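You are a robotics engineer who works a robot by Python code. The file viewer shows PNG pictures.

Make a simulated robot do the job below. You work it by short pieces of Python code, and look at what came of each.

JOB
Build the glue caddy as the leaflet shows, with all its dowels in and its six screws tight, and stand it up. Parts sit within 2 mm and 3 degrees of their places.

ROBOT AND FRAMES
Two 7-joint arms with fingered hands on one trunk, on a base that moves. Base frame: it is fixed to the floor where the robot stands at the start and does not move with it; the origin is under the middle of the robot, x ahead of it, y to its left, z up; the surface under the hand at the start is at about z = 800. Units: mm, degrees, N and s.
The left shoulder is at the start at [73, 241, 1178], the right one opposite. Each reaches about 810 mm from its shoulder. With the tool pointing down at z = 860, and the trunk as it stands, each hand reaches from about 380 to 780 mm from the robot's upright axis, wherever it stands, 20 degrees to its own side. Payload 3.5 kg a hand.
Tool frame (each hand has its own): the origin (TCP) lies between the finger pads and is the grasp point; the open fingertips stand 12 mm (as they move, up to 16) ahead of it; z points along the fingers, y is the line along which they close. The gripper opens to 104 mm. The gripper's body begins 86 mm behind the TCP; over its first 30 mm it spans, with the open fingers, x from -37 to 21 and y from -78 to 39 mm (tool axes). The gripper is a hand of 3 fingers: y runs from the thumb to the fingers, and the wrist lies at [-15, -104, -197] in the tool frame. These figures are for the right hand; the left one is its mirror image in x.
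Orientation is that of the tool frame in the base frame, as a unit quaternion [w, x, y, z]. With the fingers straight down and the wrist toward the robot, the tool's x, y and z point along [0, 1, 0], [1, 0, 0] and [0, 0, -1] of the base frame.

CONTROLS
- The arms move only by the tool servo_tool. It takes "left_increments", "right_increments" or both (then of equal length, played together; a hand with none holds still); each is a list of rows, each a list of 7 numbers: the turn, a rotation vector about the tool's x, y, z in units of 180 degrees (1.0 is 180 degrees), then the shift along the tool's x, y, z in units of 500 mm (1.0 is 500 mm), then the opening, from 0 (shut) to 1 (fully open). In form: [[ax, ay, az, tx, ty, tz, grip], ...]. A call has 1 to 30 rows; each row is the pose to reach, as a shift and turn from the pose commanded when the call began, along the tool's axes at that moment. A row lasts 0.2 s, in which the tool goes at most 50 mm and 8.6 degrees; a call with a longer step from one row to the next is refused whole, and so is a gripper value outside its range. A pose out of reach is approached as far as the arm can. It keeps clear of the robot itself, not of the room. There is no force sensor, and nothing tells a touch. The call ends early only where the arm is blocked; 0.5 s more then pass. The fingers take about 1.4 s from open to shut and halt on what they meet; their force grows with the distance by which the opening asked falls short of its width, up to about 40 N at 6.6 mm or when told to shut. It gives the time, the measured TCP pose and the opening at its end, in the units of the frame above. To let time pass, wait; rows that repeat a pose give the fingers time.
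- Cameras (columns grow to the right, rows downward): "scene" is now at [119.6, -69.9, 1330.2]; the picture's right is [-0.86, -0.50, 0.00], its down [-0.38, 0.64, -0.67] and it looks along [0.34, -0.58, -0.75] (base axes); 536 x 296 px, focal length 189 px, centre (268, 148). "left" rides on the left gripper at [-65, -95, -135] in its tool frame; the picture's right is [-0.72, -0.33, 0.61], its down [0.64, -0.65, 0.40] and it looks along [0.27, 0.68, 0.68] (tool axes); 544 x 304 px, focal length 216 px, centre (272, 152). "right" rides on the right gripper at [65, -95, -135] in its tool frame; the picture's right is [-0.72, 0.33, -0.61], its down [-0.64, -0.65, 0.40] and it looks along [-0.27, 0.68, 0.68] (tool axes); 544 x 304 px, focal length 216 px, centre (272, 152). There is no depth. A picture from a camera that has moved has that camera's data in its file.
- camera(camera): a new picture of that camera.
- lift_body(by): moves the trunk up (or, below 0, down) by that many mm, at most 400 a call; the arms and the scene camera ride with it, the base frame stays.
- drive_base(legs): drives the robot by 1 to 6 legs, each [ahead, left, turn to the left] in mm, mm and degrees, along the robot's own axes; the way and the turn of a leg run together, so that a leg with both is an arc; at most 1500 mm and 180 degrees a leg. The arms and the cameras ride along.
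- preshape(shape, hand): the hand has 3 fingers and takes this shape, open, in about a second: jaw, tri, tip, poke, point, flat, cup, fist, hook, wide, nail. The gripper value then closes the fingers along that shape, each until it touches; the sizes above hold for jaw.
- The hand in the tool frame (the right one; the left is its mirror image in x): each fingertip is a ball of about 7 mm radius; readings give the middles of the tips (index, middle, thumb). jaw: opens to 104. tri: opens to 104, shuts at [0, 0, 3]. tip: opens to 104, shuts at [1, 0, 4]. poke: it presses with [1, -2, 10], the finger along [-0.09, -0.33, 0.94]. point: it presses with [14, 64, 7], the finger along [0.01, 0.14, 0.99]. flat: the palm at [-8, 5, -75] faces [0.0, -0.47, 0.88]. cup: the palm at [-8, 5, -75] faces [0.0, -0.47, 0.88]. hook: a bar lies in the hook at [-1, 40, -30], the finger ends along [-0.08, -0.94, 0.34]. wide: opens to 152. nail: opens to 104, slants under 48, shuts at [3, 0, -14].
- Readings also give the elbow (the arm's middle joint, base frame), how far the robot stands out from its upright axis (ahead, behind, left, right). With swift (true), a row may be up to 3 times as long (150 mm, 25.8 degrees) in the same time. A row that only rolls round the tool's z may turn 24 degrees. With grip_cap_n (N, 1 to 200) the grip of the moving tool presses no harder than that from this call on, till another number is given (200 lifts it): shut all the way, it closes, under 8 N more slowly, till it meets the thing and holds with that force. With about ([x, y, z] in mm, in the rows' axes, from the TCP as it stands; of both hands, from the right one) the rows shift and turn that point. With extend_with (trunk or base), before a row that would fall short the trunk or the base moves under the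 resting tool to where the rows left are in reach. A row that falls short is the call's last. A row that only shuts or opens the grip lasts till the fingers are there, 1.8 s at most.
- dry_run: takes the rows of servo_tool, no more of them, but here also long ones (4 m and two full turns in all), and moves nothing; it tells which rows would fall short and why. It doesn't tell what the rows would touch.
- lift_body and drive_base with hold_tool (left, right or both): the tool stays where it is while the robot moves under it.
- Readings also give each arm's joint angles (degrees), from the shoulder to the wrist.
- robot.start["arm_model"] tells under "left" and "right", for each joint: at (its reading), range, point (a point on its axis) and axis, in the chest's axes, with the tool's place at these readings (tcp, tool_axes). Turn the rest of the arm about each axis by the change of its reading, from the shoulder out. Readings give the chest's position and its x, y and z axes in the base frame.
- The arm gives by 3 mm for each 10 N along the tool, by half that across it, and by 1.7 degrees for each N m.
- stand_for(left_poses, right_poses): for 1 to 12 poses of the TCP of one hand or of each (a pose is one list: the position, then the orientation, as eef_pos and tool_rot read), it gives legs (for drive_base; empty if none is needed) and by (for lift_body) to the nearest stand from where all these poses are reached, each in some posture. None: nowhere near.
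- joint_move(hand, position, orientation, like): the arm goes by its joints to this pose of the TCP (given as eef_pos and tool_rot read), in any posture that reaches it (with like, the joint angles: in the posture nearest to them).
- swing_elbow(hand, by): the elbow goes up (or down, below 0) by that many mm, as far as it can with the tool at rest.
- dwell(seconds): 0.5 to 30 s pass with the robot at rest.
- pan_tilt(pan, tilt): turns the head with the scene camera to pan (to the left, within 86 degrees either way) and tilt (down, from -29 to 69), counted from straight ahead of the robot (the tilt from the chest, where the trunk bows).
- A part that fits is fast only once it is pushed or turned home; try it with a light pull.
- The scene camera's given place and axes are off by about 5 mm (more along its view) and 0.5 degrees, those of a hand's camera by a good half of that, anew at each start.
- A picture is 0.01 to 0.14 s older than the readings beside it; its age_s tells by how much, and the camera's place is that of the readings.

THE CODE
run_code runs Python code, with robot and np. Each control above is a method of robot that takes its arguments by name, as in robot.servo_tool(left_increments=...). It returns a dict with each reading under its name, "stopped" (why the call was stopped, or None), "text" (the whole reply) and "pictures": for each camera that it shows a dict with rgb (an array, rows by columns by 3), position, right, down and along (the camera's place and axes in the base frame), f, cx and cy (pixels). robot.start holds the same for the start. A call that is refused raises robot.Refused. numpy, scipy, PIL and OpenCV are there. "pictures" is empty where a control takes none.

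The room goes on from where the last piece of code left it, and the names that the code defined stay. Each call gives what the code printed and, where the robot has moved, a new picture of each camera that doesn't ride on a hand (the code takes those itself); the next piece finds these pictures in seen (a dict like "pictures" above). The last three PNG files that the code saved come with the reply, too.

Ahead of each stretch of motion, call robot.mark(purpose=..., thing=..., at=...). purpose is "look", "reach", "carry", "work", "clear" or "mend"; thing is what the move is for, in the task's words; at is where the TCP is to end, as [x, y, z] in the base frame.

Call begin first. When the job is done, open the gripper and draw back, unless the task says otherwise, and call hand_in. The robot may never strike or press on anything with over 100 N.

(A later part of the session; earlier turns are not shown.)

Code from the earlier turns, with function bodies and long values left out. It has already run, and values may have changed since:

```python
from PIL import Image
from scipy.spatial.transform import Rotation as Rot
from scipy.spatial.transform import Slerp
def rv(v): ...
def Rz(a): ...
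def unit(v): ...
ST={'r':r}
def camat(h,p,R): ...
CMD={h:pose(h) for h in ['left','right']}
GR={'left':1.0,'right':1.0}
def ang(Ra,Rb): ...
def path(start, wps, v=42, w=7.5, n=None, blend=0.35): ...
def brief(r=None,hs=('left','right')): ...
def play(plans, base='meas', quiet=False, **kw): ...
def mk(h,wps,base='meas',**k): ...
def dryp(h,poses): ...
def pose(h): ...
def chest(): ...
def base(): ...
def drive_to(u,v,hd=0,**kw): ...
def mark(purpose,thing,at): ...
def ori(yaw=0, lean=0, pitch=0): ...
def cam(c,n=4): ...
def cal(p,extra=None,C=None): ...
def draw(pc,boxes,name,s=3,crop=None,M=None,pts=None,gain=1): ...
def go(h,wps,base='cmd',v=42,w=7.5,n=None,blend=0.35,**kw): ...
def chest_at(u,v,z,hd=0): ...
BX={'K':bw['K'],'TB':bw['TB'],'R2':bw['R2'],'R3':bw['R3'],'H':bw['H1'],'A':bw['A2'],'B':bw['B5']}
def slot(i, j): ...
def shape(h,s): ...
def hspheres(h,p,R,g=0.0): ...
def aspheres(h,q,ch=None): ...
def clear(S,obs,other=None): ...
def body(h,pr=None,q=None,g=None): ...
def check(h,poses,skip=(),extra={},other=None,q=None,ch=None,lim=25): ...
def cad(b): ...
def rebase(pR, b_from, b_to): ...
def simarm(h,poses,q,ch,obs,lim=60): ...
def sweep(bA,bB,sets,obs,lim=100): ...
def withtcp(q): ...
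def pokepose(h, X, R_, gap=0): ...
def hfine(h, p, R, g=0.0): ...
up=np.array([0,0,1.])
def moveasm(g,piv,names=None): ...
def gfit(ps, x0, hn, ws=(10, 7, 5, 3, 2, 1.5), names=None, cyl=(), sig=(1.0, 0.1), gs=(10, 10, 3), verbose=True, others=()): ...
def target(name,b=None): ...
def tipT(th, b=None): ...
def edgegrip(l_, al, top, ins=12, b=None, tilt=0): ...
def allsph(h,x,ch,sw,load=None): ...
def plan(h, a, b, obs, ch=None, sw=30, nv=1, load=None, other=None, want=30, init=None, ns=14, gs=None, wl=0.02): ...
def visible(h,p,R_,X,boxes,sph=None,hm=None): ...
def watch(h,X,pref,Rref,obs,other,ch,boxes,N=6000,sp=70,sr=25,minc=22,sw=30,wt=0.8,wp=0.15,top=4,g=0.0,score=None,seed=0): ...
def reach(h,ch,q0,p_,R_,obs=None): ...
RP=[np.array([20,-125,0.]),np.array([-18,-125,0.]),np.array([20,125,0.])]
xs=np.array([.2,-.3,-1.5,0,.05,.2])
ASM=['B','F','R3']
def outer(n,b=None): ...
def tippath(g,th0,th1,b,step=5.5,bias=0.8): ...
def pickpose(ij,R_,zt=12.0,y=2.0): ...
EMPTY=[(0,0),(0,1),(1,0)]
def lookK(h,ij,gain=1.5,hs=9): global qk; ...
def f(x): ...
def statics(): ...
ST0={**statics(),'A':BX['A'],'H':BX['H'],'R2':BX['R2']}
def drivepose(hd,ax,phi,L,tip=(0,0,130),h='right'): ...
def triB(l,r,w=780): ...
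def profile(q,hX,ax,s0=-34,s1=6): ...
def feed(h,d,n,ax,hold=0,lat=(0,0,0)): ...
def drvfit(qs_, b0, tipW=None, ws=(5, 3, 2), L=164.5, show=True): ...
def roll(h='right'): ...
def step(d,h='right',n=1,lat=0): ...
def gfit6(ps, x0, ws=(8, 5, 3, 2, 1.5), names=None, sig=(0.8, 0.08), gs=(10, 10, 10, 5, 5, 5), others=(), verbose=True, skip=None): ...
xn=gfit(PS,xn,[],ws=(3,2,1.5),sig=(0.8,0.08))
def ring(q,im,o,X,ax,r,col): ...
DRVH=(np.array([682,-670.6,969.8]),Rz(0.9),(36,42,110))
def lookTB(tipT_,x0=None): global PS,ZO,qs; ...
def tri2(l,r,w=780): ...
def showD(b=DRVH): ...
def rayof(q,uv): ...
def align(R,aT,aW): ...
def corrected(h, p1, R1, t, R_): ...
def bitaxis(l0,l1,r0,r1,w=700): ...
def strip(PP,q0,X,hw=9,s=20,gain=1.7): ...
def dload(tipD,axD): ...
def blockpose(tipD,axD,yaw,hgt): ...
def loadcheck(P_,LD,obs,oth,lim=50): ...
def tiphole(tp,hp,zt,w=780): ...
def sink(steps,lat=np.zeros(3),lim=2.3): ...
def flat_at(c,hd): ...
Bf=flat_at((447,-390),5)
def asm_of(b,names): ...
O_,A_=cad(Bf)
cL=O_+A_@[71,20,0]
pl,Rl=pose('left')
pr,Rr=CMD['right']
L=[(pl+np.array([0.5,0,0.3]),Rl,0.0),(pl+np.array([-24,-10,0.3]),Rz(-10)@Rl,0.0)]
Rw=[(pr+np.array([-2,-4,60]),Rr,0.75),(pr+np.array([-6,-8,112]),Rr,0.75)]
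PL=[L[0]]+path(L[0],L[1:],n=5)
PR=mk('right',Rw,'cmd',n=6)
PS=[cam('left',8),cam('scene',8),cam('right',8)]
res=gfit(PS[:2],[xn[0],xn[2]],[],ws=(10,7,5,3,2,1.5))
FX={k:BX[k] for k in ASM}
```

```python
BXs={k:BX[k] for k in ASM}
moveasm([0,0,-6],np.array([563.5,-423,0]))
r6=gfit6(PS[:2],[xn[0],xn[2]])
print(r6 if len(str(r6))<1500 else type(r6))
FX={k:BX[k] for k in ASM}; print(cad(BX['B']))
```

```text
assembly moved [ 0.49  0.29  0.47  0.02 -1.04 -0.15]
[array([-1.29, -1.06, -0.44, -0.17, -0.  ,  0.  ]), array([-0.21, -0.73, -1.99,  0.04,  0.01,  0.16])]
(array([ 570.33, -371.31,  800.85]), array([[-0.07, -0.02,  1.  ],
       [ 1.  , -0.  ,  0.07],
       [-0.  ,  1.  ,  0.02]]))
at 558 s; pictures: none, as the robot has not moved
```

```python
O_,A_=cad(BX['B']); hd=np.degrees(np.arctan2(A_[1,2],A_[0,2])); piv=O_+A_@[0,0,-18]; print(hd,piv)
Bf=flat_at(piv[:2]-105*np.array([np.cos(np.radians(hd)),np.sin(np.radians(hd))]),hd); print(Bf[0])
fU=tipT(90,Bf); BU=(*fU(Bf[0],Bf[1]),Bf[2]); BX.update(asm_of(BU,ASM)); FX={k:BX[k] for k in ASM}
q0=np.array(ST['r']['left_joint angles']); ch=chest()
obs={**ST0}
for l_,al in [(45,-55),(25,-50),(10,-47),(25,-55),(45,-48)]:
    g=edgegrip(l_,al,'fingers',ins=14,b=Bf); gU=fU(*g); print(l_,al,gU[0].round(0))
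    pl,Rl=CMD['left']
    W=[(pl+up*45+[0,8,0],Rl,0.5),(gU[0]+up*26+A_[:,0]*-5,Slerp([0,1],Rot.from_matrix([Rl,gU[1]]))(0.7).as_matrix(),0.5),(gU[0],gU[1],0.5)]
    P1=path((pl,Rl,0.5),W); q=simarm('left',P1,q0,ch,obs)
    print('  hand-panel',[round(clear(hfine('left',*x),{'B':BU})['B']) for x in P1])
    P2=tippath(g,90,0,Bf); q=simarm('left',P2,q,ch,obs)
    print('  hand-table',{k:round(v) for k,v in clear(hfine('left',g[0],g[1],0.17),obs).items() if v<40}, g[0].round(0))
```

```text
4.190298284310095 [ 552.38 -372.63  800.52]
[ 447.66 -380.3   809.2 ]
45 -55 [ 558. -327.  996.]
 n 10 err 0.0 jm 26 [ 50.  31. -34.  98.  56. -52.  60.] sw 45 elbow [220. -25. 999.] {}
  hand-panel [9, 13, 13, 14, 14, 15, 16, 16, 15, 15]
 n 18 err 0.0 jm 21 [  8.  16. -33.  63.  -5.  76.  22.] sw 32 elbow [ 46. -98. 888.] {'table': (16, 17)}
  hand-table {'table': 9} [ 354. -342.  809.]
25 -50 [ 560. -347.  996.]
 n 9 err 0.0 jm 26 [ 53.  28. -38.  97.  50. -57.  64.] sw 45 elbow [ 236.  -39. 1006.] {}
  hand-panel [9, 13, 13, 14, 14, 15, 16, 15, 15]
 n 18 err 0.0 jm 19 [  3.   7. -21.  64. -17.  74.  23.] sw 10 elbow [  23. -139.  881.] {'table': (16, 16)}
  hand-table {'table': 8} [ 355. -362.  809.]
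10 -47 [ 561. -362.  996.]
 n 9 err 0.0 jm 26 [ 56.  26. -40.  97.  47. -60.  66.] sw 45 elbow [ 247.  -51. 1011.] {}
  hand-panel [8, 13, 13, 14, 14, 15, 16, 15, 15]
 n 18 err 0.0 jm 18 [  1.   0. -15.  64. -24.  74.  23.] sw -4 elbow [  13. -170.  880.] {'table': (16, 17)}
  hand-table {'table': 7} [ 356. -377.  809.]
25 -55 [ 560. -347.  996.]
 n 10 err 0.0 jm 26 [ 51.  28. -36.  97.  53. -52.  62.] sw 44 elbow [227. -37. 997.] {}
  hand-panel [9, 13, 13, 14, 14, 15, 16, 16, 15, 15]
 n 18 err 0.0 jm 22 [  7.  12. -31.  62.  -9.  75.  22.] sw 24 elbow [  45. -115.  885.] {'table': (15, 16)}
  hand-table {'table': 8} [ 355. -362.  809.]
45 -48 [ 558. -327.  996.]
 n 9 err 0.0 jm 26 [ 54.  30. -37.  98.  52. -58.  62.] sw 46 elbow [ 233.  -27. 1011.] {}
  hand-panel [9, 13, 13, 14, 14, 15, 16, 15, 16]
 n 18 err 0.0 jm 17 [  1.   8. -19.  66. -16.  75.  23.] sw 13 elbow [  14. -133.  882.] {'table': (18, 17)}
  hand-table {'table': 9} [ 354. -342.  809.]
at 558 s; pictures: none, as the robot has not moved
```

```python
g=edgegrip(30,-55,'fingers',ins=14,b=Bf); gU=fU(*g); pl,Rl=CMD['left']
mark('reach','glue caddy',gU[0])
W=[(pl+up*45+[1,10,0],Rl,0.48),(gU[0]+up*26+A_[:,0]*-3,Slerp([0,1],Rot.from_matrix([Rl,gU[1]]))(0.7).as_matrix(),0.48),(gU[0],gU[1],0.42)]
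play({'left':[(pl,Rl,0.48)]+path((pl,Rl,0.48),W)},'cmd')
PS=[cam('left',6),cam('scene',6)]
res=gfit(PS,[np.zeros(6),res[1]],[],ws=(7,5,3,2,1.5),sig=(1.5,0.15)); FX={k:BX[k] for k in ASM}
q=withtcp(cal(PS[0],res[0])); t,R_=q['tcp']; O_,A_=cad(BX['B']); print('tcp in caddy',(A_.T@(t-O_)).round(1),res[0])
Image.fromarray(np.hstack([draw(q,FX,None,2.17)[:659],draw(cal(PS[1],res[1]),FX,None,6,(230,20,300,130))[:659]])).save('a.png')
```

```text
left p [ 559.55 -341.07  996.  ] z [ 0.06 -0.82 -0.57] y [ 1.    0.07 -0.  ] open 43.9 cmd-meas [-0.39 -0.98  0.2 ] 0.19 q [50.5, 28.9, -35.2, 97.0, 53.8, -52.4, 61.8]
t 562.0 stopped None
assembly moved [-1.42 -0.46 -1.23] now [ 559.94 -372.42  905.2 ] [-70.7  67.1 -67.1]
tcp in caddy [ 32.  197.3  -8.2] [-0.03 -1.05 -0.33 -0.04 -0.04  0.06]
at 562 s; pictures: scene, a.png
```

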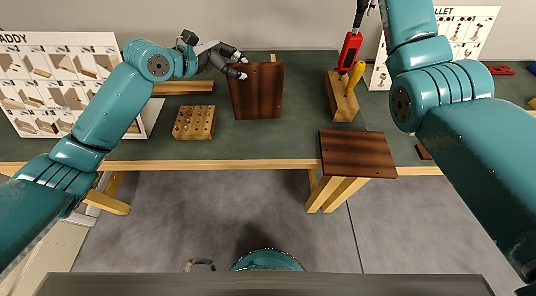

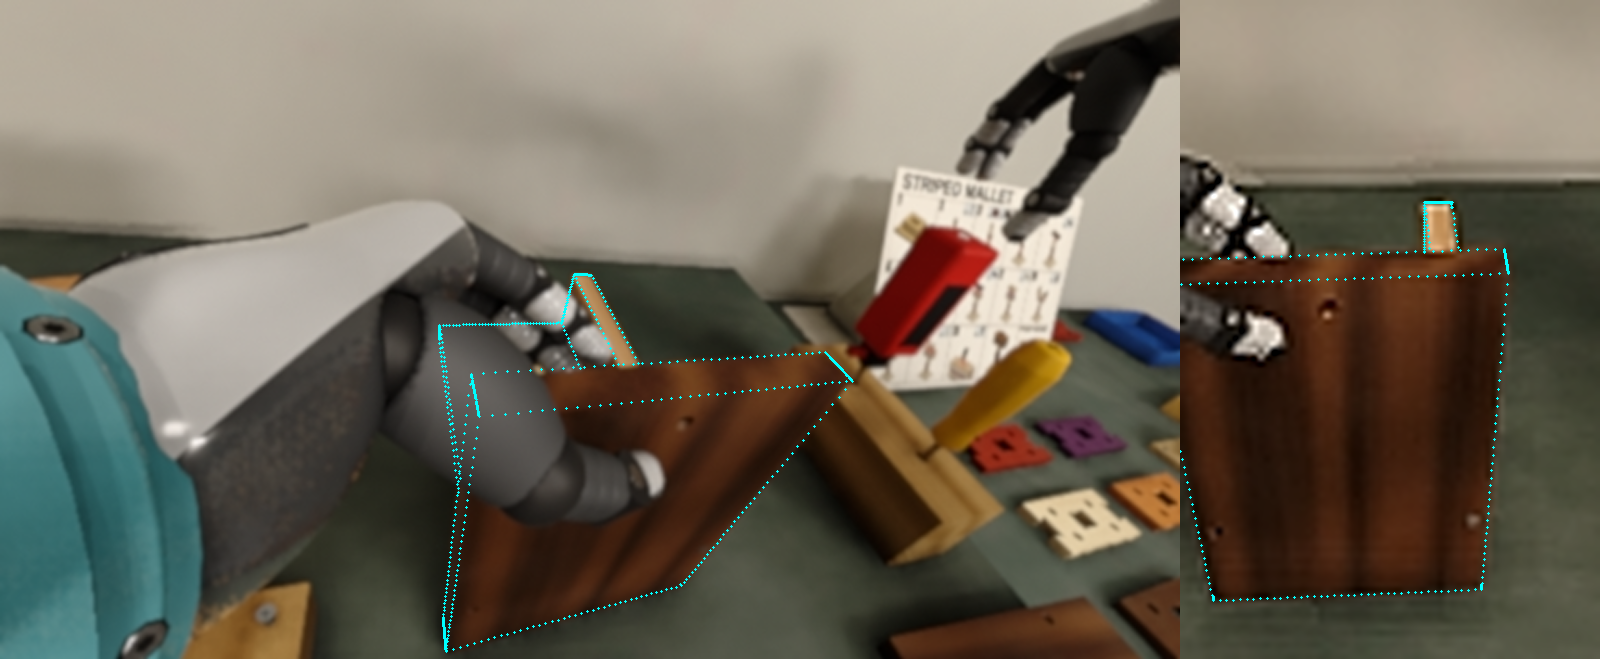

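```python
def tipback(h,b,pre=1.2,end=-89.6):
    g=CMD[h]; n=19; wt=np.ones(n); wt[0]=.45; wt[1]=.8; wt[-1]=.3; wt[-2]=.6; wt[-3]=.85; ths=end*np.cumsum(wt)/wt.sum(); o=[]
    for th in ths:
        p_,R_=tipT(th,b)(*g); o.append((p_-up*(pre*np.cos(np.radians(th))**2+0.5*np.sin(np.radians(2*th))**2),R_,0.0))
    return o
pl,Rl=CMD['left']; p1=pl-up*2.5-A_[:,2]*0.8
play({'left':[(p1,Rl,0.3),(p1,Rl,0.0)]},'cmd',grip_cap_n=30); print(ST['r']['left_fingertips'])
BU=BX['B']; P2=tipback('left',BU); simarm('left',P2,np.array(ST['r']['left_joint angles']),chest(),ST0); print(P2[-1][0])
mark('carry','glue caddy',P2[-1][0])
play({'left':P2},'cmd'); print(ST['r']['left_fingertips'])
f_=tipT(-90,BU); BX.update(asm_of((*f_(BU[0],BU[1]),BU[2]),ASM))
PS=[cam('left',6),cam('scene',6)]
res=gfit(PS,[np.zeros(6),res[1]],[],ws=(10,7,5,3,2,1.5),sig=(1.5,0.15)); FX={k:BX[k] for k in ASM}
q=withtcp(cal(PS[0],res[0])); t,R_=q['tcp']; O_,A_=cad(BX['B']); print('tcp in caddy',(A_.T@(t-O_)).round(1),res[0])
Image.fromarray(np.hstack([draw(q,FX,None,2.17)[:659],draw(cal(PS[1],res[1]),FX,None,3.66,(210,10,320,190))[:659]])).save('a.png')
```

```text
left p [ 557.08 -341.62  994.8 ] z [ 0.06 -0.82 -0.57] y [ 1.    0.08 -0.  ] open 11.6 cmd-meas [ 1.29 -0.47 -1.1 ] 0.29 q [50.2, 28.9, -35.3, 97.2, 53.4, -52.3, 62.0]
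t 564.4 stopped None
[[-5.9, 12.7, 4.5], [10.1, 13.3, 3.4], [1.4, -14.5, 1.9]]
 n 19 err 0.0 jm 23 [  9.  14. -33.  61.  -6.  77.  23.] sw 29 elbow [  52. -108.  887.] {'table': (14, 18)}
[ 356.21 -352.55  810.55]
left p [ 356.7  -350.83  810.4 ] z [ 0.61 -0.79  0.01] y [0.01 0.02 1.  ] open 9.9 cmd-meas [-0.49 -1.73  0.15] 0.16 q [8.5, 13.4, -31.5, 60.8, -7.5, 77.1, 23.8]
t 568.8 stopped None
[[-9.4, 11.8, 5.8], [9.8, 13.8, 3.8], [-3.7, -13.2, 1.9]]
assembly moved [-2.23 -2.27 -0.38] now [ 443.86 -380.59  809.2 ] [  0.   -0.  -87.4]
tcp in caddy [ 32.6 191.2  -7.2] [-0.02 -0.43 -0.18  0.01 -0.11 -0.09]
at 569 s; pictures: scene, a.png
```

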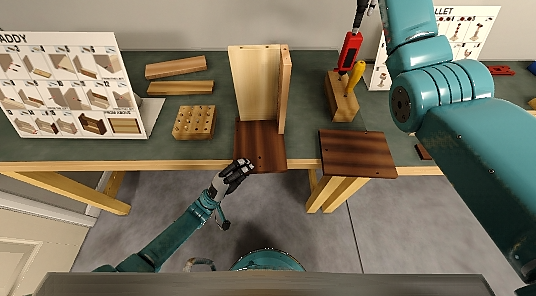

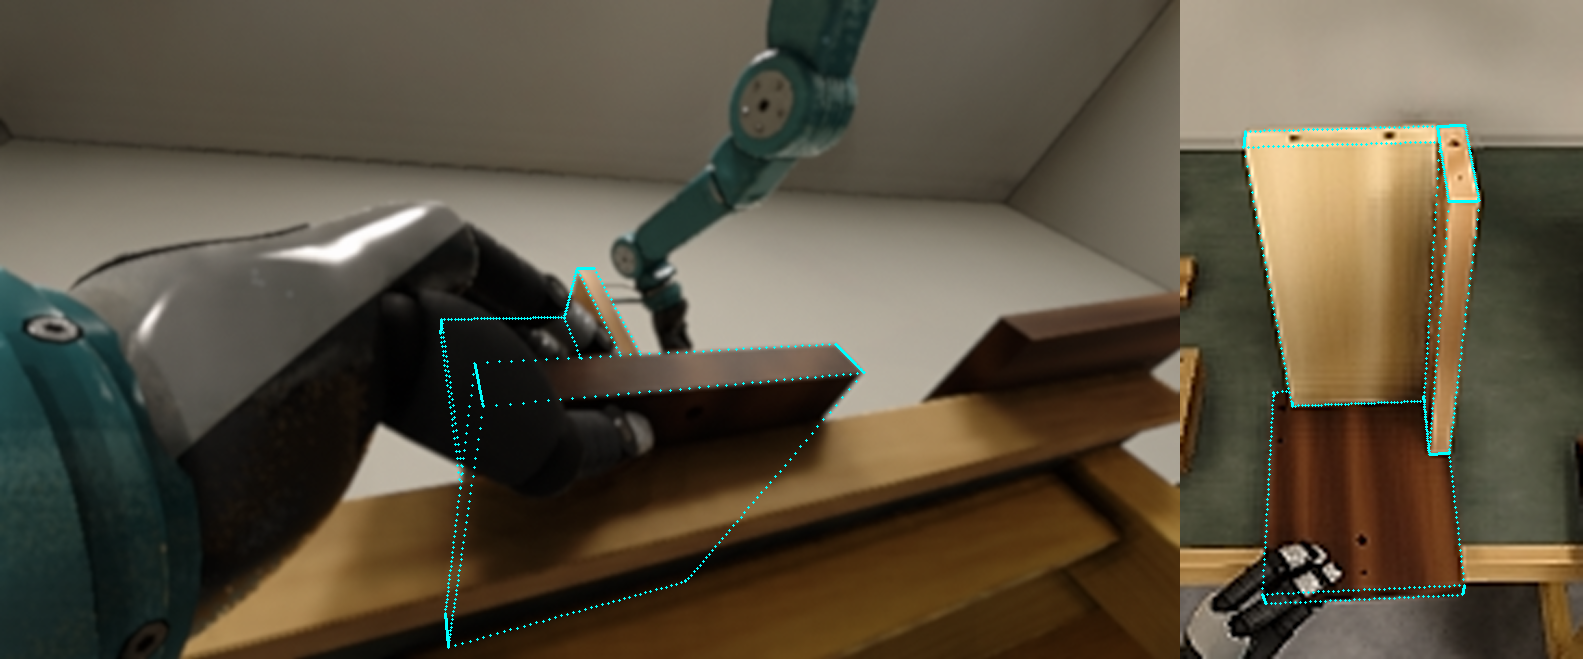

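```python
O_,A_=cad(BX['B']); l_,Z_,X_=A_.T; HD=np.degrees(np.arctan2(-Z_[1],-Z_[0])); cL=O_+A_@[71,20,0]; print(HD,cL)
def leaned(yaw,lean,dirv): return rv(np.cross(up,unit(dirv))*lean)@ori(yaw)
for dy in (50,58,66):
  for lean,dl in ((14.5,0),(14.5,0.4),(11,0.5),(11,1.0)):
    R1=leaned(HD+dy,lean,Z_+l_*dl); p1=cL+up*19-R1@[0,2,1]
    print(dy,lean,dl,{k:round(v,1) for k,v in clear(hfine('right',p1,R1,0.08),{**FX,'Kp':ST0['Kp']}).items()},{k:round(v,1) for k,v in clear(hfine('right',p1,R1,0.25),{'F':FX['F']}).items()})
```

```text
2.585644565462085 [ 525.57 -305.83  818.2 ]
50 14.5 0 {'B': np.float64(8.0), 'F': np.float64(-0.4), 'R3': np.float64(9.2), 'Kp': np.float64(48.8)} {'F': np.float64(-0.4)}
50 14.5 0.4 {'B': np.float64(7.9), 'F': np.float64(2.2), 'R3': np.float64(21.6), 'Kp': np.float64(44.2)} {'F': np.float64(2.7)}
50 11 0.5 {'B': np.float64(8.1), 'F': np.float64(-2.8), 'R3': np.float64(14.3), 'Kp': np.float64(44.4)} {'F': np.float64(-2.8)}
50 11 1.0 {'B': np.float64(7.6), 'F': np.float64(-1.4), 'R3': np.float64(21.1), 'Kp': np.float64(42.0)} {'F': np.float64(-1.4)}
58 14.5 0 {'B': np.float64(8.3), 'F': np.float64(1.1), 'R3': np.float64(-4.7), 'Kp': np.float64(47.1)} {'F': np.float64(1.1)}
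58 14.5 0.4 {'B': np.float64(7.5), 'F': np.float64(1.4), 'R3': np.float64(9.0), 'Kp': np.float64(42.6)} {'F': np.float64(2.3)}
58 11 0.5 {'B': np.float64(7.8), 'F': np.float64(-2.9), 'R3': np.float64(2.9), 'Kp': np.float64(42.9)} {'F': np.float64(-2.9)}
58 11 1.0 {'B': np.float64(7.4), 'F': np.float64(-0.7), 'R3': np.float64(11.3), 'Kp': np.float64(40.5)} {'F': np.float64(-0.7)}
66 14.5 0 {'B': np.float64(8.1), 'F': np.float64(-0.4), 'R3': np.float64(-16.9), 'Kp': np.float64(46.0)} {'F': np.float64(0.2)}
66 14.5 0.4 {'B': np.float64(7.2), 'F': np.float64(-0.2), 'R3': np.float64(-0.9), 'Kp': np.float64(41.6)} {'F': np.float64(2.3)}
66 11 0.5 {'B': np.float64(7.5), 'F': np.float64(-2.5), 'R3': np.float64(-4.7), 'Kp': np.float64(42.0)} {'F': np.float64(-2.5)}
66 11 1.0 {'B': np.float64(7.2), 'F': np.float64(-1.4), 'R3': np.float64(5.5), 'Kp': np.float64(39.7)} {'F': np.float64(-1.4)}
at 569 s; pictures: none, as the robot has not moved
```

```python
out=[]
for dy in range(20,71,5):
  for lean in (10,12,13,14.5,16):
    for da in range(0,91,10):
        R1=leaned(HD+dy,lean,Z_*np.cos(np.radians(da))+l_*np.sin(np.radians(da))); p1=cL+up*19-R1@[0,2,1]
        c=clear(hfine('right',p1,R1,0.08),FX); out.append((lean,round(c['F'],1),round(c['R3']),round(c['B'],1),dy,da))
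for lean in (10,12,13,14.5,16): print(sorted([o for o in out if o[0]==lean and o[2]>12],key=lambda o:-o[1])[:4])
```

```text
[(10, np.float64(-0.8), 38, np.float64(7.4), 40, 80), (10, np.float64(-0.9), 30, np.float64(7.4), 45, 70), (10, np.float64(-1.3), 22, np.float64(7.5), 50, 60), (10, np.float64(-1.4), 46, np.float64(7.4), 35, 80)]
[(12, np.float64(1.8), 29, np.float64(7.1), 50, 60), (12, np.float64(1.2), 20, np.float64(7.2), 55, 50), (12, np.float64(1.2), 14, np.float64(7.0), 60, 50), (12, np.float64(1.0), 36, np.float64(7.2), 45, 60)]
[(13, np.float64(2.3), 23, np.float64(7.0), 55, 50), (13, np.float64(2.0), 29, np.float64(7.1), 50, 50), (13, np.float64(1.9), 32, np.float64(6.9), 50, 60), (13, np.float64(1.8), 26, np.float64(6.8), 55, 60)]
[(14.5, np.float64(2.3), 15, np.float64(8.4), 50, 10), (14.5, np.float64(2.3), 31, np.float64(6.5), 55, 60), (14.5, np.float64(2.2), 21, np.float64(8.0), 50, 20), (14.5, np.float64(2.2), 27, np.float64(6.7), 55, 50)]
[(16, np.float64(2.4), 40, np.float64(6.1), 55, 70), (16, np.float64(2.3), 19, np.float64(8.3), 50, 10), (16, np.float64(2.3), 36, np.float64(6.2), 55, 60), (16, np.float64(2.2), 25, np.float64(7.9), 50, 20)]
at 569 s; pictures: none, as the robot has not moved
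```

```python
dirL=Z_*np.cos(np.radians(42))+l_*np.sin(np.radians(42)); RI=leaned(HD+52,13,dirL); pI=cL+up*19-RI@[0,2,1]
RK=ori(56); pK=pickpose((2,0),RK)
obs7={**ST0,**FX}
qr=np.array(ST['r']['right_joint angles']); ql=np.array(ST['r']['left_joint angles'])
for b_ in [(-52,-407,0),(0,-360,0),(20,-340,0),(30,-380,10),(0,-400,10),(20,-420,15)]:
    ch=chest_at(b_[0],b_[1],1186,b_[2]); print(b_)
    q=reach('right',ch,qr,pK,RK,obs7); q=reach('right',ch,q,pI,RI,obs7)
for yaw,pt in ((-60,25),(-60,30),(-75,28),(-45,30),(-90,30),(-30,30)):
    R1=ori(yaw,0,pt); p1=pokepose('left',cL+up*18,R1)
    print(yaw,pt,{k:round(v,1) for k,v in clear(hfine('left',p1,R1,0.0)[[*range(7,14),*range(20,33)]],obs7).items() if v<60})
```

```text
(-52, -407, 0)
  q [ 81. -22. -90.  26.  82. -38. -10.] jm 1 err 16.5 elbow [ 274. -508. 1103.] {'F': 37, 'R3': 36}
  q [  85.   -2. -100.   62.   57.  -44.   21.] jm 21 err 0.0 elbow [ 309. -608. 1109.] {'R3': 11}
(0, -360, 0)
  q [ 54. -19. -37.  59.  24. -68. -14.] jm 4 err 0.0 elbow [ 284. -488. 1002.] {'F': 18, 'R3': 39}
  q [ 42.  -4. -42.  87.  15. -77. -12.] jm 19 err 0.0 elbow [ 253. -560.  946.] {'R3': 22}
(20, -340, 0)
  q [ 49. -14. -39.  70.  24. -73. -12.] jm 9 err 0.0 elbow [ 292. -490.  977.] {'F': 17, 'R3': 37}
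  q [ 39.   0. -42.  95.  16. -79. -11.] jm 23 err 0.0 elbow [ 261. -562.  934.] {'R3': 21}
(30, -380, 10)
  q [ 45.  -9. -37.  80.  19. -76.  -4.] jm 14 err 0.0 elbow [ 321. -510.  959.] {'F': 12, 'R3': 20}
  q [ 35.   5. -40. 103.  11. -83.  -4.] jm 28 err 0.0 elbow [ 295. -583.  923.] {'A': 56, 'R3': 15}
(0, -400, 10)
  q [ 51. -13. -35.  66.  20. -71.  -7.] jm 10 err 0.0 elbow [ 307. -507.  985.] {'F': 15, 'R3': 27}
  q [ 40.   1. -39.  93.  11. -80.  -6.] jm 24 err 0.0 elbow [ 280. -579.  937.] {'R3': 17}
(20, -420, 15)
  q [ 47.  -9. -35.  75.  17. -75.  -2.] jm 14 err 0.0 elbow [ 329. -520.  968.] {'F': 11, 'R3': 15}
  q [ 37.   3. -39. 100.   8. -83.  -1.] jm 26 err 0.0 elbow [ 306. -592.  927.] {'A': 56, 'R3': 13}
-60 25 {'table': np.float64(37.7), 'Kp': np.float64(59.4), 'B': np.float64(19.7), 'F': np.float64(-4.9)}
-60 30 {'table': np.float64(38.2), 'Kp': np.float64(49.9), 'B': np.float64(20.2), 'F': np.float64(-1.6)}
-75 28 {'table': np.float64(38.0), 'Kp': np.float64(53.8), 'B': np.float64(20.0), 'F': np.float64(-6.2)}
-45 30 {'table': np.float64(38.2), 'Kp': np.float64(50.8), 'B': np.float64(20.2), 'F': np.float64(1.8)}
-90 30 {'table': np.float64(38.2), 'leaflet': np.float64(50.9), 'Kp': np.float64(42.8), 'B': np.float64(20.2), 'F': np.float64(-7.8)}
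-30 30 {'table': np.float64(38.2), 'Kp': np.float64(57.5), 'B': np.float64(20.2), 'F': np.float64(5.2)}
at 569 s; pictures: none, as the robot has not moved
```

```python
RK=ori(8); pK=pickpose((2,0),RK)
for b_ in [(0,-300,0),(20,-280,0),(20,-250,0),(0,-280,5),(20,-240,-5)]:
    ch=chest_at(b_[0],b_[1],1186,b_[2]); print(b_)
    q=reach('right',ch,qr,pK,RK,obs7); q=reach('right',ch,q,pI,RI,obs7)
b7=(10,-270,0); ch7=chest_at(b7[0],b7[1],1186,b7[2]); qI=reach('right',ch7,qr,pI,RI,obs7)
othI=np.vstack([hspheres('right',pI,RI,0.1),aspheres('right',qI,ch7),hspheres('right',pI+up*30+dirL*15,RI,0.1)])
camR=camat('right',pI,RI)['position']; dR_=unit((cL-camR)*[1,1,0]); print(camR)
sc=lambda c:120*abs(unit((cL-c['position']))@dR_)+100*abs(unit(cL-c['position'])[2])
Wp=watch('left',[cL+up*3,cL+up*10],np.array([560,-230,900.]),ori(-50,0,20),obs7,othI,ch7,list(FX.values())+[BX['K']],wt=1.0,score=sc,minc=20)
```

```text
(0, -300, 0)
  q [ 44. -17. -41.  75. -11. -83.  36.] jm 6 err 0.0 elbow [ 250. -432.  965.] {}
  q [ 43.   8. -43.  95.  24. -76. -11.] jm 31 err 0.0 elbow [ 256. -563.  946.] {'R3': 21}
(20, -280, 0)
  q [ 40. -14. -42.  85. -10. -86.  35.] jm 9 err 0.0 elbow [ 257. -430.  947.] {}
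  q [ 40.  12. -43. 102.  24. -78.  -9.] jm 35 err 0.0 elbow [ 262. -565.  938.] {'R3': 21}
(20, -250, 0)
  q [ 38. -10. -40.  90.  -9. -88.  33.] jm 13 err 0.0 elbow [ 252. -420.  937.] {}
  q [ 38.  16. -40. 105.  27. -78. -12.] jm 37 err 0.0 elbow [ 254. -556.  937.] {'R3': 22}
(0, -280, 5)
  q [ 40. -10. -37.  86. -10. -87.  35.] jm 13 err 0.0 elbow [ 256. -429.  944.] {}
  q [ 38.  16. -38. 103.  25. -78. -10.] jm 37 err 0.0 elbow [ 262. -564.  938.] {'R3': 21}
(20, -240, -5)
  q [ 39. -13. -42.  86.  -7. -85.  31.] jm 10 err 0.0 elbow [ 242. -414.  945.] {}
  q [ 41.  12. -43. 100.  29. -77. -15.] jm 35 err 0.0 elbow [ 242. -546.  942.] {'R3': 25}
  q [ 38.  10. -38. 101.  24. -79. -15.] jm 33 err 0.0 elbow [ 247. -546.  933.] {'R3': 24}
[ 393.07 -327.78  956.73]
281 tcp [ 625. -251.  883.] z [ 0.66 -0.35 -0.66] y [ 0.49 -0.45  0.74] cam [ 453. -212.  893.] dist 137 turn 32
281 tcp [ 624. -256.  885.] z [ 0.65 -0.38 -0.66] y [ 0.48 -0.48  0.74] cam [ 455. -209.  896.] dist 139 turn 31
282 tcp [ 628. -260.  879.] z [ 0.6  -0.38 -0.71] y [ 0.55 -0.45  0.7 ] cam [ 458. -217.  904.] dist 137 turn 28
284 tcp [ 617. -270.  887.] z [ 0.59 -0.5  -0.63] y [ 0.45 -0.45  0.77] cam [ 453. -207.  896.] dist 142 turn 32
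at 569 s; pictures: none, as the robot has not moved
```

```python
b7=(15,-255,0); ch7=chest_at(b7[0],b7[1],1186,b7[2]); qK=reach('right',ch7,qr,pK,RK,obs7); qI=reach('right',ch7,qK,pI,RI,obs7)
PKI=path((pK+up*30,RK,0.1),[(pK+up*40+[-10,-35,0],ori(25),0.1),(pI+up*25+dirL*12,RI,0.1)],n=5)
othI=np.vstack([hspheres('right',pI,RI,0.1),aspheres('right',qI,ch7),hspheres('right',pK,RK,0.2),aspheres('right',qK,ch7),hspheres('right',pK+up*45,RK,0.2)]+[hspheres('right',*x) for x in PKI[::2]])
othV=np.vstack([hspheres('right',pI,RI,0.1)[3:],aspheres('right',qI,ch7)])
def watch2(h,X,pref,Rref,obs,other,othV,ch,boxes,N=6000,sp=70,sr=25,minc=22,sw=30,wt=0.8,wp=0.15,top=4,g=0.0,score=None,seed=0):
    rng=np.random.default_rng(seed); out=[]; X=np.atleast_2d(X)
    for rnd in range(3):
        for k in range(N if rnd==0 else N//3):
            if rnd and out: o=out[rng.integers(min(len(out),8))]; p_=o[1]+rng.normal(0,sp/3/rnd,3); R_=rv(rng.normal(0,sr/3/rnd,3))@o[2]
            else: p_=pref+rng.normal(0,sp,3); R_=rv(rng.normal(0,sr,3))@Rref
            ok,c=visible(h,p_,R_,X,None)
            if not ok.all(): continue
            s=np.linalg.norm(X.mean(0)-c['position'])+wt*ang(R_,Rref)+wp*np.linalg.norm(p_-pref)+(score(c) if score else 0)
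            if len(out)>8 and s>out[8][0]: continue
            S,d=allsph(h,(p_,R_,g),ch,sw)
            if not 265<d<565 or min(clear(S,obs,other).values())<minc: continue
            if not visible(h,p_,R_,X,boxes,othV)[0].all(): continue
            out.append((s,p_,R_,c['position'])); out.sort(key=lambda x:x[0])
    for s,p_,R_,c in out[:top]: print(round(s),'tcp',p_.round(0),'z',R_[:,2].round(2),'y',R_[:,1].round(2),'cam',c.round(0),'dist',round(np.linalg.norm(X.mean(0)-c)),'turn',round(ang(R_,Rref)))
    return [(o[1],o[2]) for o in out[:top]]
Wp2=watch2('left',[cL+up*3,cL+up*10],np.array([600,-150,900.]),ori(-40,0,25),obs7,othI,othV,ch7,list(FX.values())+[BX['K']],wt=1.0,score=sc,minc=18,N=9000)
```

```text
q [ 39. -11. -40.  88.  -9. -87.  33.] jm 12 err 0.0 elbow [ 251. -421.  941.] {}
  q [ 39.  15. -40. 103.  27. -78. -12.] jm 37 err 0.0 elbow [ 253. -556.  939.] {'R3': 22}
296 tcp [ 633. -156.  867.] z [ 0.47 -0.19 -0.86] y [ 0.66 -0.58  0.48] cam [ 470. -125.  928.] dist 215 turn 10
296 tcp [ 633. -163.  865.] z [ 0.42 -0.2  -0.89] y [ 0.64 -0.63  0.44] cam [ 475. -125.  934.] dist 218 turn 8
298 tcp [ 630. -160.  869.] z [ 0.52 -0.23 -0.82] y [ 0.58 -0.61  0.54] cam [ 465. -118.  917.] dist 217 turn 14
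299 tcp [ 632. -152.  866.] z [ 0.46 -0.2  -0.87] y [ 0.66 -0.58  0.48] cam [ 470. -120.  928.] dist 220 turn 9
at 569 s; pictures: none, as the robot has not moved
```

```python
b0=(*base()[0][:2],base()[1]); WF,WN=Wp2[0],Wp[0]
preL=(np.array([480,-110,950.]),WF[1]); preR=(np.array([440,-350,960.]),ori(8,0,12))
cLp=rebase(preL,b7,b0); cRp=rebase(preR,b7,b0); ch=chest()
pl,Rl=CMD['left']; pr,Rr=CMD['right']
a0=(pl+Z_*42+up*2,Rl,0.45)
VL=plan('left',a0,(*cLp,0.45),obs7,nv=1,want=30)
VR=plan('right',(pr,Rr,0.75),(*cRp,0.3),obs7,nv=1,want=35,init=[(np.array([520,-620,1090.]),ori(-10,0,5),0.5)])
PL=path((pl,Rl,0.45),[a0]+VL); PR=path((pr,Rr,0.75),VR); print(len(PL),len(PR))
q1=simarm('left',PL,ql,ch,obs7); q2=simarm('right',PR,qr,ch,obs7)
print([round(min(clear(hfine('left',*x),obs7).values())) for x in PL]); print([round(min(clear(hfine('right',*x),obs7).values())) for x in PR])
SL=np.vstack([hspheres('left',*cLp,0.3),aspheres('left',q1,ch)]); SR=np.vstack([hspheres('right',*cRp,0.3),aspheres('right',q2,ch)])
print('arms apart',round(clear(SL,{},SR)['other'])); sweep(b0,b7,{'left':SL,'right':SR},obs7)
PL2=path((*preL,0),[(WF[0]+[-20,0,45],WF[1],0),(*WF,0)]); q1=simarm('left',PL2,q1,ch7,obs7); print([round(min(clear(hfine('left',*x),obs7).values())) for x in PL2])
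PR2=path((*preR,0.16),[(pK+up*75+[-25,-15,0],RK,0.16),(pK+up*22,RK,0.16)]); q2=simarm('right',PR2,q2,ch7,obs7); print([round(min(clear(hfine('right',*x),obs7).values())) for x in PR2])
```

```text
via [([300.0, -304.0, 833.0], 16)] viol 1.5
via [([479.0, -498.0, 1133.0], 56)] viol 3.3
12 18
 n 12 err 0.0 jm 6 [ 33.  59. -45. 138.  19. -46.  35.] sw 69 elbow [ 118.   82. 1034.] {'table': (36, 0), 'B': (18, 0)}
 n 18 err 219.3 jm 1 [  98.  -22.  146.    3. -153.  -96.   11.] sw 34 elbow [ 307. -548. 1159.] {'red': (53, 0), 'F': (53, 17), 'R3': (49, 17)}
[12, 21, 24, 26, 27, 29, 33, 30, 47, 76, 100, 89]
[34, 38, 52, 83, 84, 74, 67, 56, 45, 39, 37, 36, 33, 31, 38, 47, 60, 66]
arms apart 182
{('left', 'leaflet'): 94, ('left', 'Kp'): 78, ('left', 'F'): 84, ('right', 'F'): 40, ('right', 'R3'): 20}
 n 6 err 0.0 jm 12 [ 50.  35. -57.  93.  27. -28.  18.] sw 61 elbow [270. 137. 997.] {'table': (58, 5), 'leaflet': (26, 5), 'Kp': (22, 5)}
[82, 72, 62, 53, 33, 26]
 n 7 err 203.8 jm 1 [  88.  -22.  146.    3. -138.  -66.    5.] sw 30 elbow [ 361. -397. 1106.] {'Kp': (24, 6), 'F': (-38, 6), 'R3': (36, 6)}
[41, 21, 25, 44, 53, 23, 9]
at 569 s; pictures: none, as the robot has not moved
```

```python
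preR=(np.array([425,-350,950.]),ori(10,0,12)); cRp=rebase(preR,b7,b0)
VR=[(np.array([590,-640,1075.]),ori(-10,0,8),0.6),(np.array([440,-590,1000.]),ori(8,0,12),0.4),(*cRp,0.3)]
PR=path((pr,Rr,0.75),VR); q2=simarm('right',PR,qr,ch,obs7); print([round(min(clear(hfine('right',*x),obs7).values())) for x in PR])
SR=np.vstack([hspheres('right',*cRp,0.3),aspheres('right',q2,ch)]); print('arms apart',round(clear(SL,{},SR)['other'])); sweep(b0,b7,{'left':SL,'right':SR},obs7)
PR2=path((*preR,0.16),[(pK+up*65+[-35,-15,0],RK,0.16),(pK+up*22,RK,0.16)]); q3=simarm('right',PR2,q2,ch7,obs7); print([round(min(clear(hfine('right',*x),obs7).values())) for x in PR2])
dryp('right',PR)
```

```text
n 11 err 6.7 jm 1 [  23.    8.  -34.  143.   -6. -108.   23.] sw 15 elbow [ 123. -669.  899.] {'red': (51, 0)}
[34, 38, 47, 52, 46, 68, 100, 89, 73, 74, 80]
arms apart 185
{('left', 'leaflet'): 94, ('left', 'Kp'): 78, ('left', 'F'): 84, ('right', 'F'): 55, ('right', 'R3'): 34}
 n 6 err 0.0 jm 6 [ 40. -12. -38.  90.  -9. -90.  31.] sw 11 elbow [ 254. -414.  946.] {'Kp': (24, 5), 'F': (53, 2)}
[53, 31, 38, 51, 23, 9]
right hand would fall short: row 11 (row 11: joint 4 at its end (1 is at the shoulder); short by 19.0 mm and 0.0 degrees; the last pose is in reach with the trunk moved by 50.0 mm; with extend_with the robot looks for a place from which the rows are in reach)
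right fingertips at the last pose, as now bent (base frame): [[192.0, -604.0, 958.0], [189.0, -621.0, 958.0], [102.0, -591.0, 940.0]]
at 569 s; pictures: scene
```

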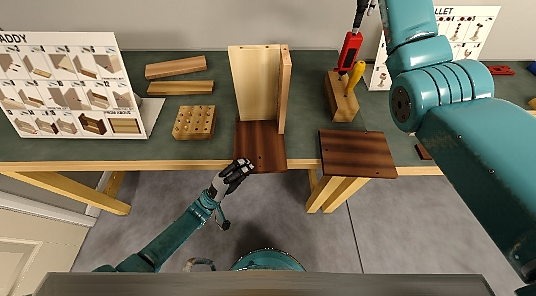

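```python
preR=(np.array([460,-285,930.]),ori(15,0,8)); cRp=rebase(preR,b7,b0)
VR=[(np.array([590,-640,1075.]),ori(-10,0,8),0.6),(np.array([425,-560,975.]),ori(8,0,10),0.4),(*cRp,0.3)]
PR=path((pr,Rr,0.75),VR); q2=simarm('right',PR,qr,ch,obs7); print([round(min(clear(hfine('right',*x),obs7).values())) for x in PR])
SR=np.vstack([hspheres('right',*cRp,0.3),aspheres('right',q2,ch)]); print('arms apart',round(clear(SL,{},SR)['other'])); sweep(b0,b7,{'left':SL,'right':SR},obs7)
PR2=path((*preR,0.16),[(pK+up*60+[-25,-10,0],RK,0.16),(pK+up*22,RK,0.16)]); q3=simarm('right',PR2,q2,ch7,obs7); print([round(min(clear(hfine('right',*x),obs7).values())) for x in PR2])
dryp('right',PR); dryp('left',PL)
N=max(len(PL),len(PR)); PLn=path((pl,Rl,0.45),[a0]+VL,n=N); PRn=path((pr,Rr,0.75),VR,n=N)
print([round(clear(hspheres('left',*a),{},hspheres('right',*b))['other']) for a,b in zip(PLn,PRn)])
```

```text
n 12 err 0.0 jm 6 [  28.    1.  -38.  129.   -5. -103.   23.] sw 14 elbow [ 146. -634.  908.] {'red': (50, 0)}
[34, 38, 46, 51, 44, 65, 95, 76, 49, 27, 29, 33]
arms apart 116
{('left', 'leaflet'): 94, ('left', 'Kp'): 78, ('left', 'F'): 84, ('right', 'Kp'): 85, ('right', 'B'): 96, ('right', 'F'): 30, ('right', 'R3'): 29}
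 n 5 err 0.0 jm 11 [ 40. -12. -38.  90.  -9. -90.  31.] sw 11 elbow [ 255. -414.  946.] {'Kp': (24, 4), 'F': (53, 1)}
[37, 46, 46, 21, 9]
every row is in reach
right fingertips at the last pose, as now bent (base frame): [[249.0, -553.0, 934.0], [247.0, -570.0, 934.0], [157.0, -548.0, 923.0]]
every row is in reach
left fingertips at the last pose, as now bent (base frame): [[285.0, -415.0, 950.0], [302.0, -406.0, 955.0], [279.0, -391.0, 941.0]]
[430, 418, 398, 369, 336, 306, 276, 243, 209, 166, 127, 113]
at 569 s; pictures: scene
```

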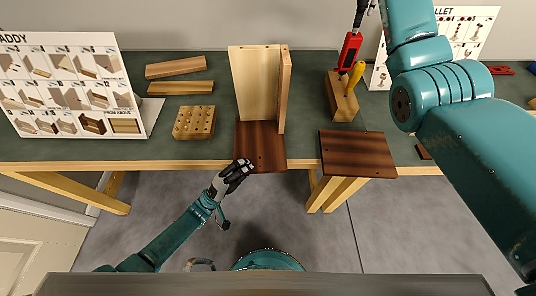

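```python
mark('clear','glue caddy',cLp[0])
play({'left':[(pl,Rl,0.45)]},'cmd',quiet=True)
play({'left':PLn,'right':PRn},'cmd')
mark('reach','dowel',pK)
drive_to(*b7)
shape('right','tri'); shape('left','poke'); GR['left']=0
brief(ST['r'],('left','right'))
PS=[cam('left',6),cam('right',6),cam('scene',6)]
Image.fromarray(np.vstack([draw(cal(p,np.zeros(6)),{**FX,'K':BX['K']},None,2) for p in PS[:2]])).save('a.png')
Image.fromarray(draw(cal(PS[2],xs),{**FX,'K':BX['K'],'R2':BX['R2'],'H':BX['H'],'A':BX['A']},None,2.8)).save('b.png')
```

```text
left p [ 416.07 -263.65  950.7 ] z [ 0.47 -0.19 -0.86] y [ 0.65 -0.59  0.48] open 45.6 cmd-meas [-2.15 -0.75 -0.7 ] 0.14 q [39.6, 60.9, -51.6, 137.5, 16.9, -44.5, 40.0]
right p [ 393.19 -440.28  928.7 ] z [ 0.14  0.03 -0.99] y [0.96 0.25 0.14] open 31.6 cmd-meas [-0.18  0.99  1.3 ] 0.26 q [38.0, 11.9, -47.2, 128.6, 4.5, -102.3, 38.4]
t 573.9 stopped None
base T (array([  19.54, -247.92,    0.  ]), 0.0) stopped None
tri 97.4 [[8.6, 57.8, 3.8], [-8.9, 59.4, 4.6], [0.7, -58.3, 1.6]]
poke 0.1 [[-2.9, 2.9, 4.0], [8.9, -2.9, -45.0], [-10.8, 1.2, -37.8]]
left p [ 482.73 -108.19  949.1 ] z [ 0.47 -0.18 -0.86] y [ 0.66 -0.58  0.48] open 0.1 cmd-meas [-0.02 -0.22 -0.1 ] 0.16 q [39.5, 60.9, -51.6, 137.5, 16.8, -44.5, 40.0]
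right p [ 461.94 -284.42  928.8 ] z [ 0.14  0.04 -0.99] y [0.96 0.26 0.14] open 102.4 cmd-meas [-0.08 -0.35 -0.1 ] 0.0 q [37.8, 12.0, -47.0, 128.7, 4.7, -102.1, 38.5]
t 578.2 stopped None
at 578 s; pictures: scene, a.png, b.png
```

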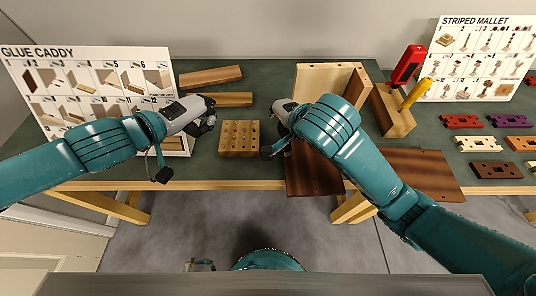

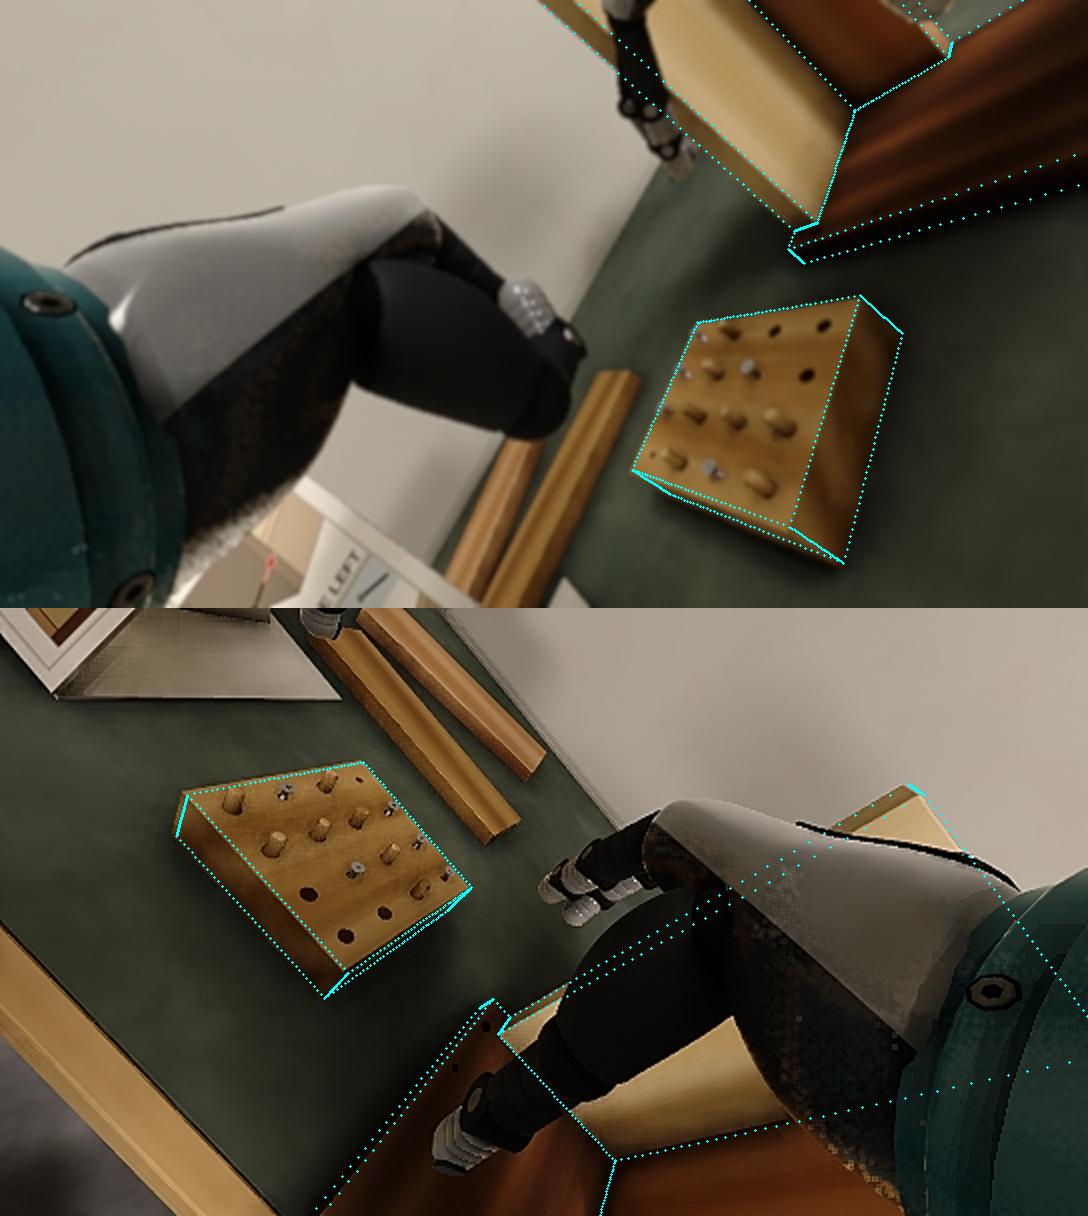

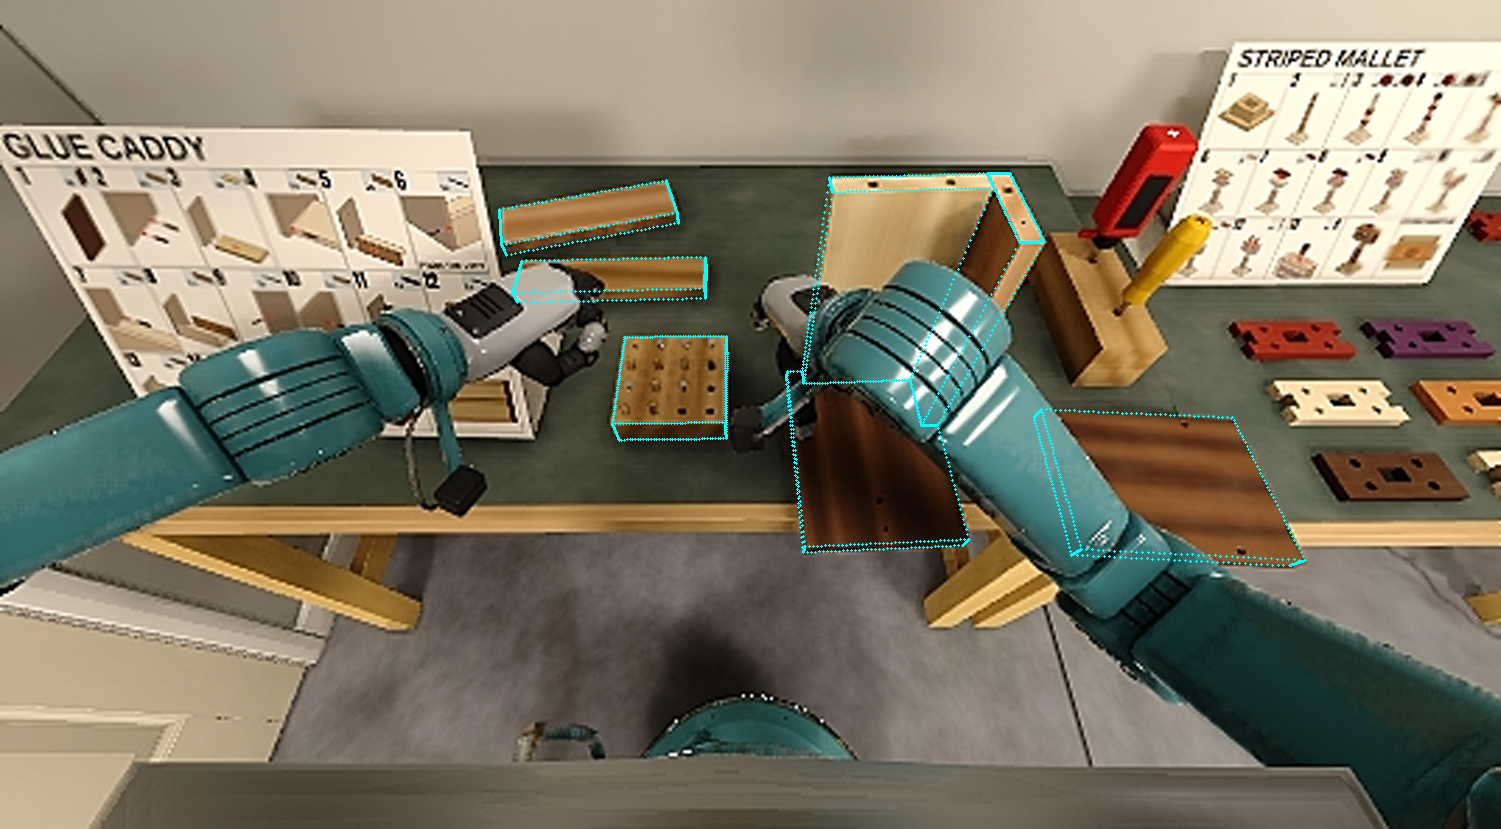

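```python
EMPTY=[(0,0),(0,1),(1,0)]
obs7={**ST0,**FX}
Rw=[(pK+up*62+[-25,-12,0],RK,0.25),(pK+up*20,RK,0.16)]; Lw=[(WF[0]+[-25,0,48],WF[1],0),(*WF,0)]
a=mk('left',Lw,'cmd',n=7); b=mk('right',Rw,'cmd',n=7)
check('left',a,extra=FX,other=body('right',(pK,RK)),lim=40); check('right',b,other=hspheres('left',*WF),lim=40)
play({'left':a,'right':b},'cmd',grip_cap_n=200)
t,R_=lookK('right',(2,0),hs=14)
```

```text
left rows 7 ikerr 0.0 jmargin 10 q [ 52.  36. -62.  94.  23. -28.  26.] elbow [ 279.  146. 1008.] {'leaflet': (26, 6), 'Kp': (22, 6), 'other': (-11, 4)}
right rows 7 ikerr 0.0 jmargin 13 q [ 46.  -4. -49.  92.   2. -91.  43.] elbow [ 288. -451.  959.] {'Kp': (6, 6), 'F': (31, 0), 'other': (29, 6)}
left p [ 630.78 -157.24  870.4 ] z [ 0.47 -0.18 -0.86] y [ 0.66 -0.58  0.48] open 0.1 cmd-meas [ 2.17  1.63 -3.63] 0.16 q [51.6, 36.2, -60.7, 95.4, 22.4, -29.3, 25.3]
right p [ 536.66 -210.74  870.4 ] z [-0. -0. -1.] y [ 0.99  0.14 -0.  ] open 14.9 cmd-meas [ 1.36  1.   -3.2 ] 0.17 q [53.0, 1.7, -58.0, 92.5, 10.3, -91.1, 52.1]
t 580.8 stopped None
right [ 2.18  0.02  2.    0.07 -0.09 -0.19] [(121, 0.06), (4, 0.03), 0]
slot in tool [ 2.57  0.89 33.14] cmd-true [-1.46  2.39 -1.15] [[9.3, 15.1, 4.1], [-8.8, 15.0, 4.5], [-0.2, -16.3, 3.8]]
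at 581 s; pictures: scene, a.png, b.png
```

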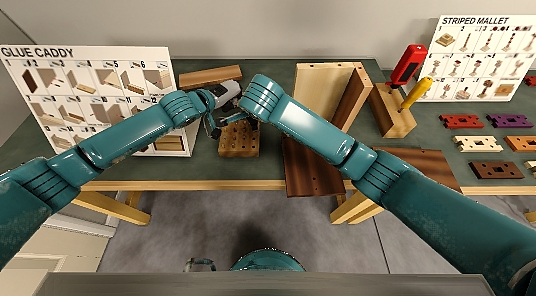

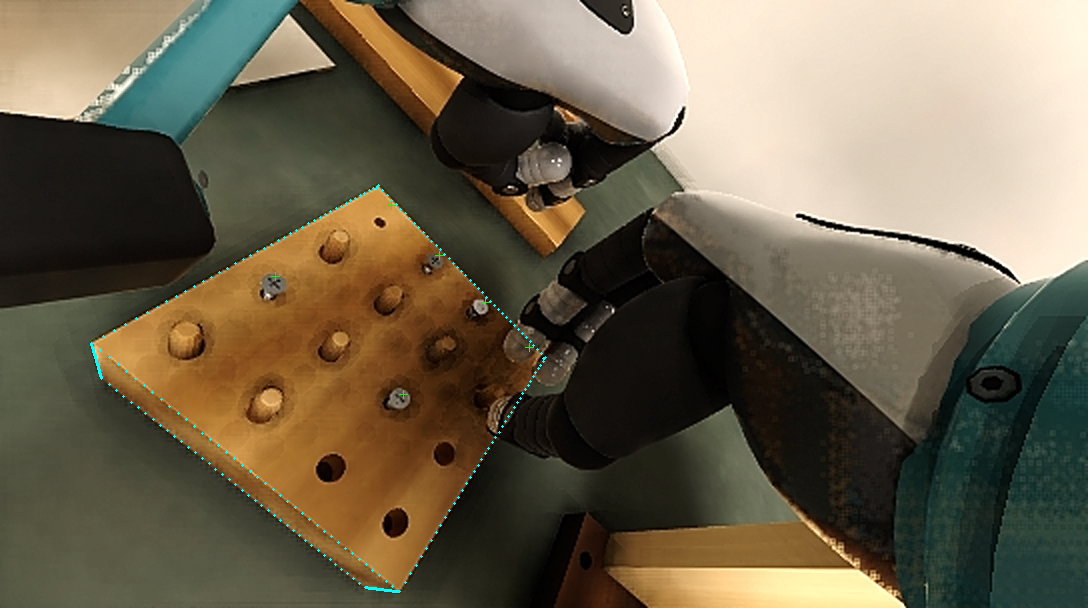

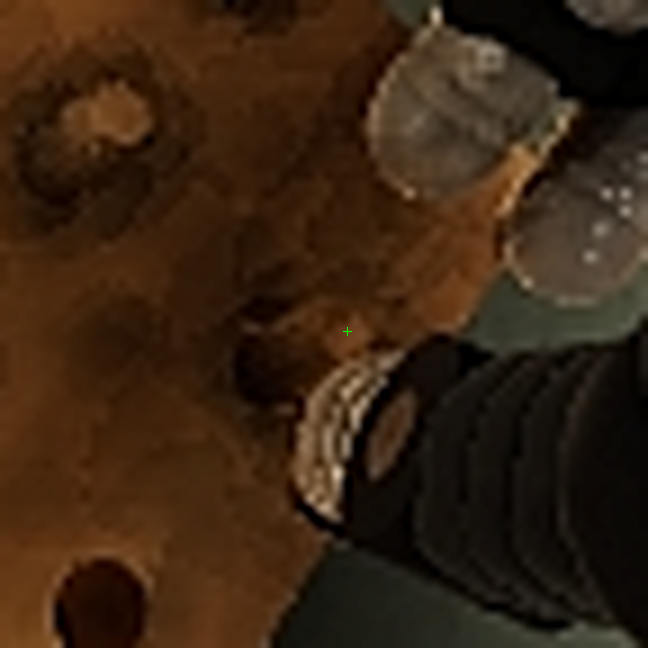

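```python
d=R_@(R_.T@(slot(2,0)-t)-[0,2,12.5]); p,R=CMD['right']
go('right',[(p+d*[1,1,0.45],R,0.16),(p+d,R,0.16)],n=3)
t,R_=lookK('right',(2,0),hs=14,gain=2.5); print(clear(body('right'),{},body('left')))
```

```text
right p [ 536.62 -207.64  847.1 ] z [-0. -0. -1.] y [ 0.99  0.14 -0.  ] open 15.4 cmd-meas [-0.06  0.28 -0.54] 0.17 q [51.2, 1.7, -59.1, 90.6, 8.7, -88.1, 52.7]
t 581.9 stopped None
right [ 1.46  0.56  1.22  0.11 -0.07 -0.18] [(124, 0.06), (2, 0.05), 0]
slot in tool [-0.21  2.8  12.67] cmd-true [-0.63  2.29 -1.31] [[9.3, 15.1, 4.1], [-8.8, 15.0, 4.5], [-0.2, -16.3, 3.8]]
{'other': np.float64(22.349717777929186)}
at 582 s; pictures: scene, a.png, b.png
```

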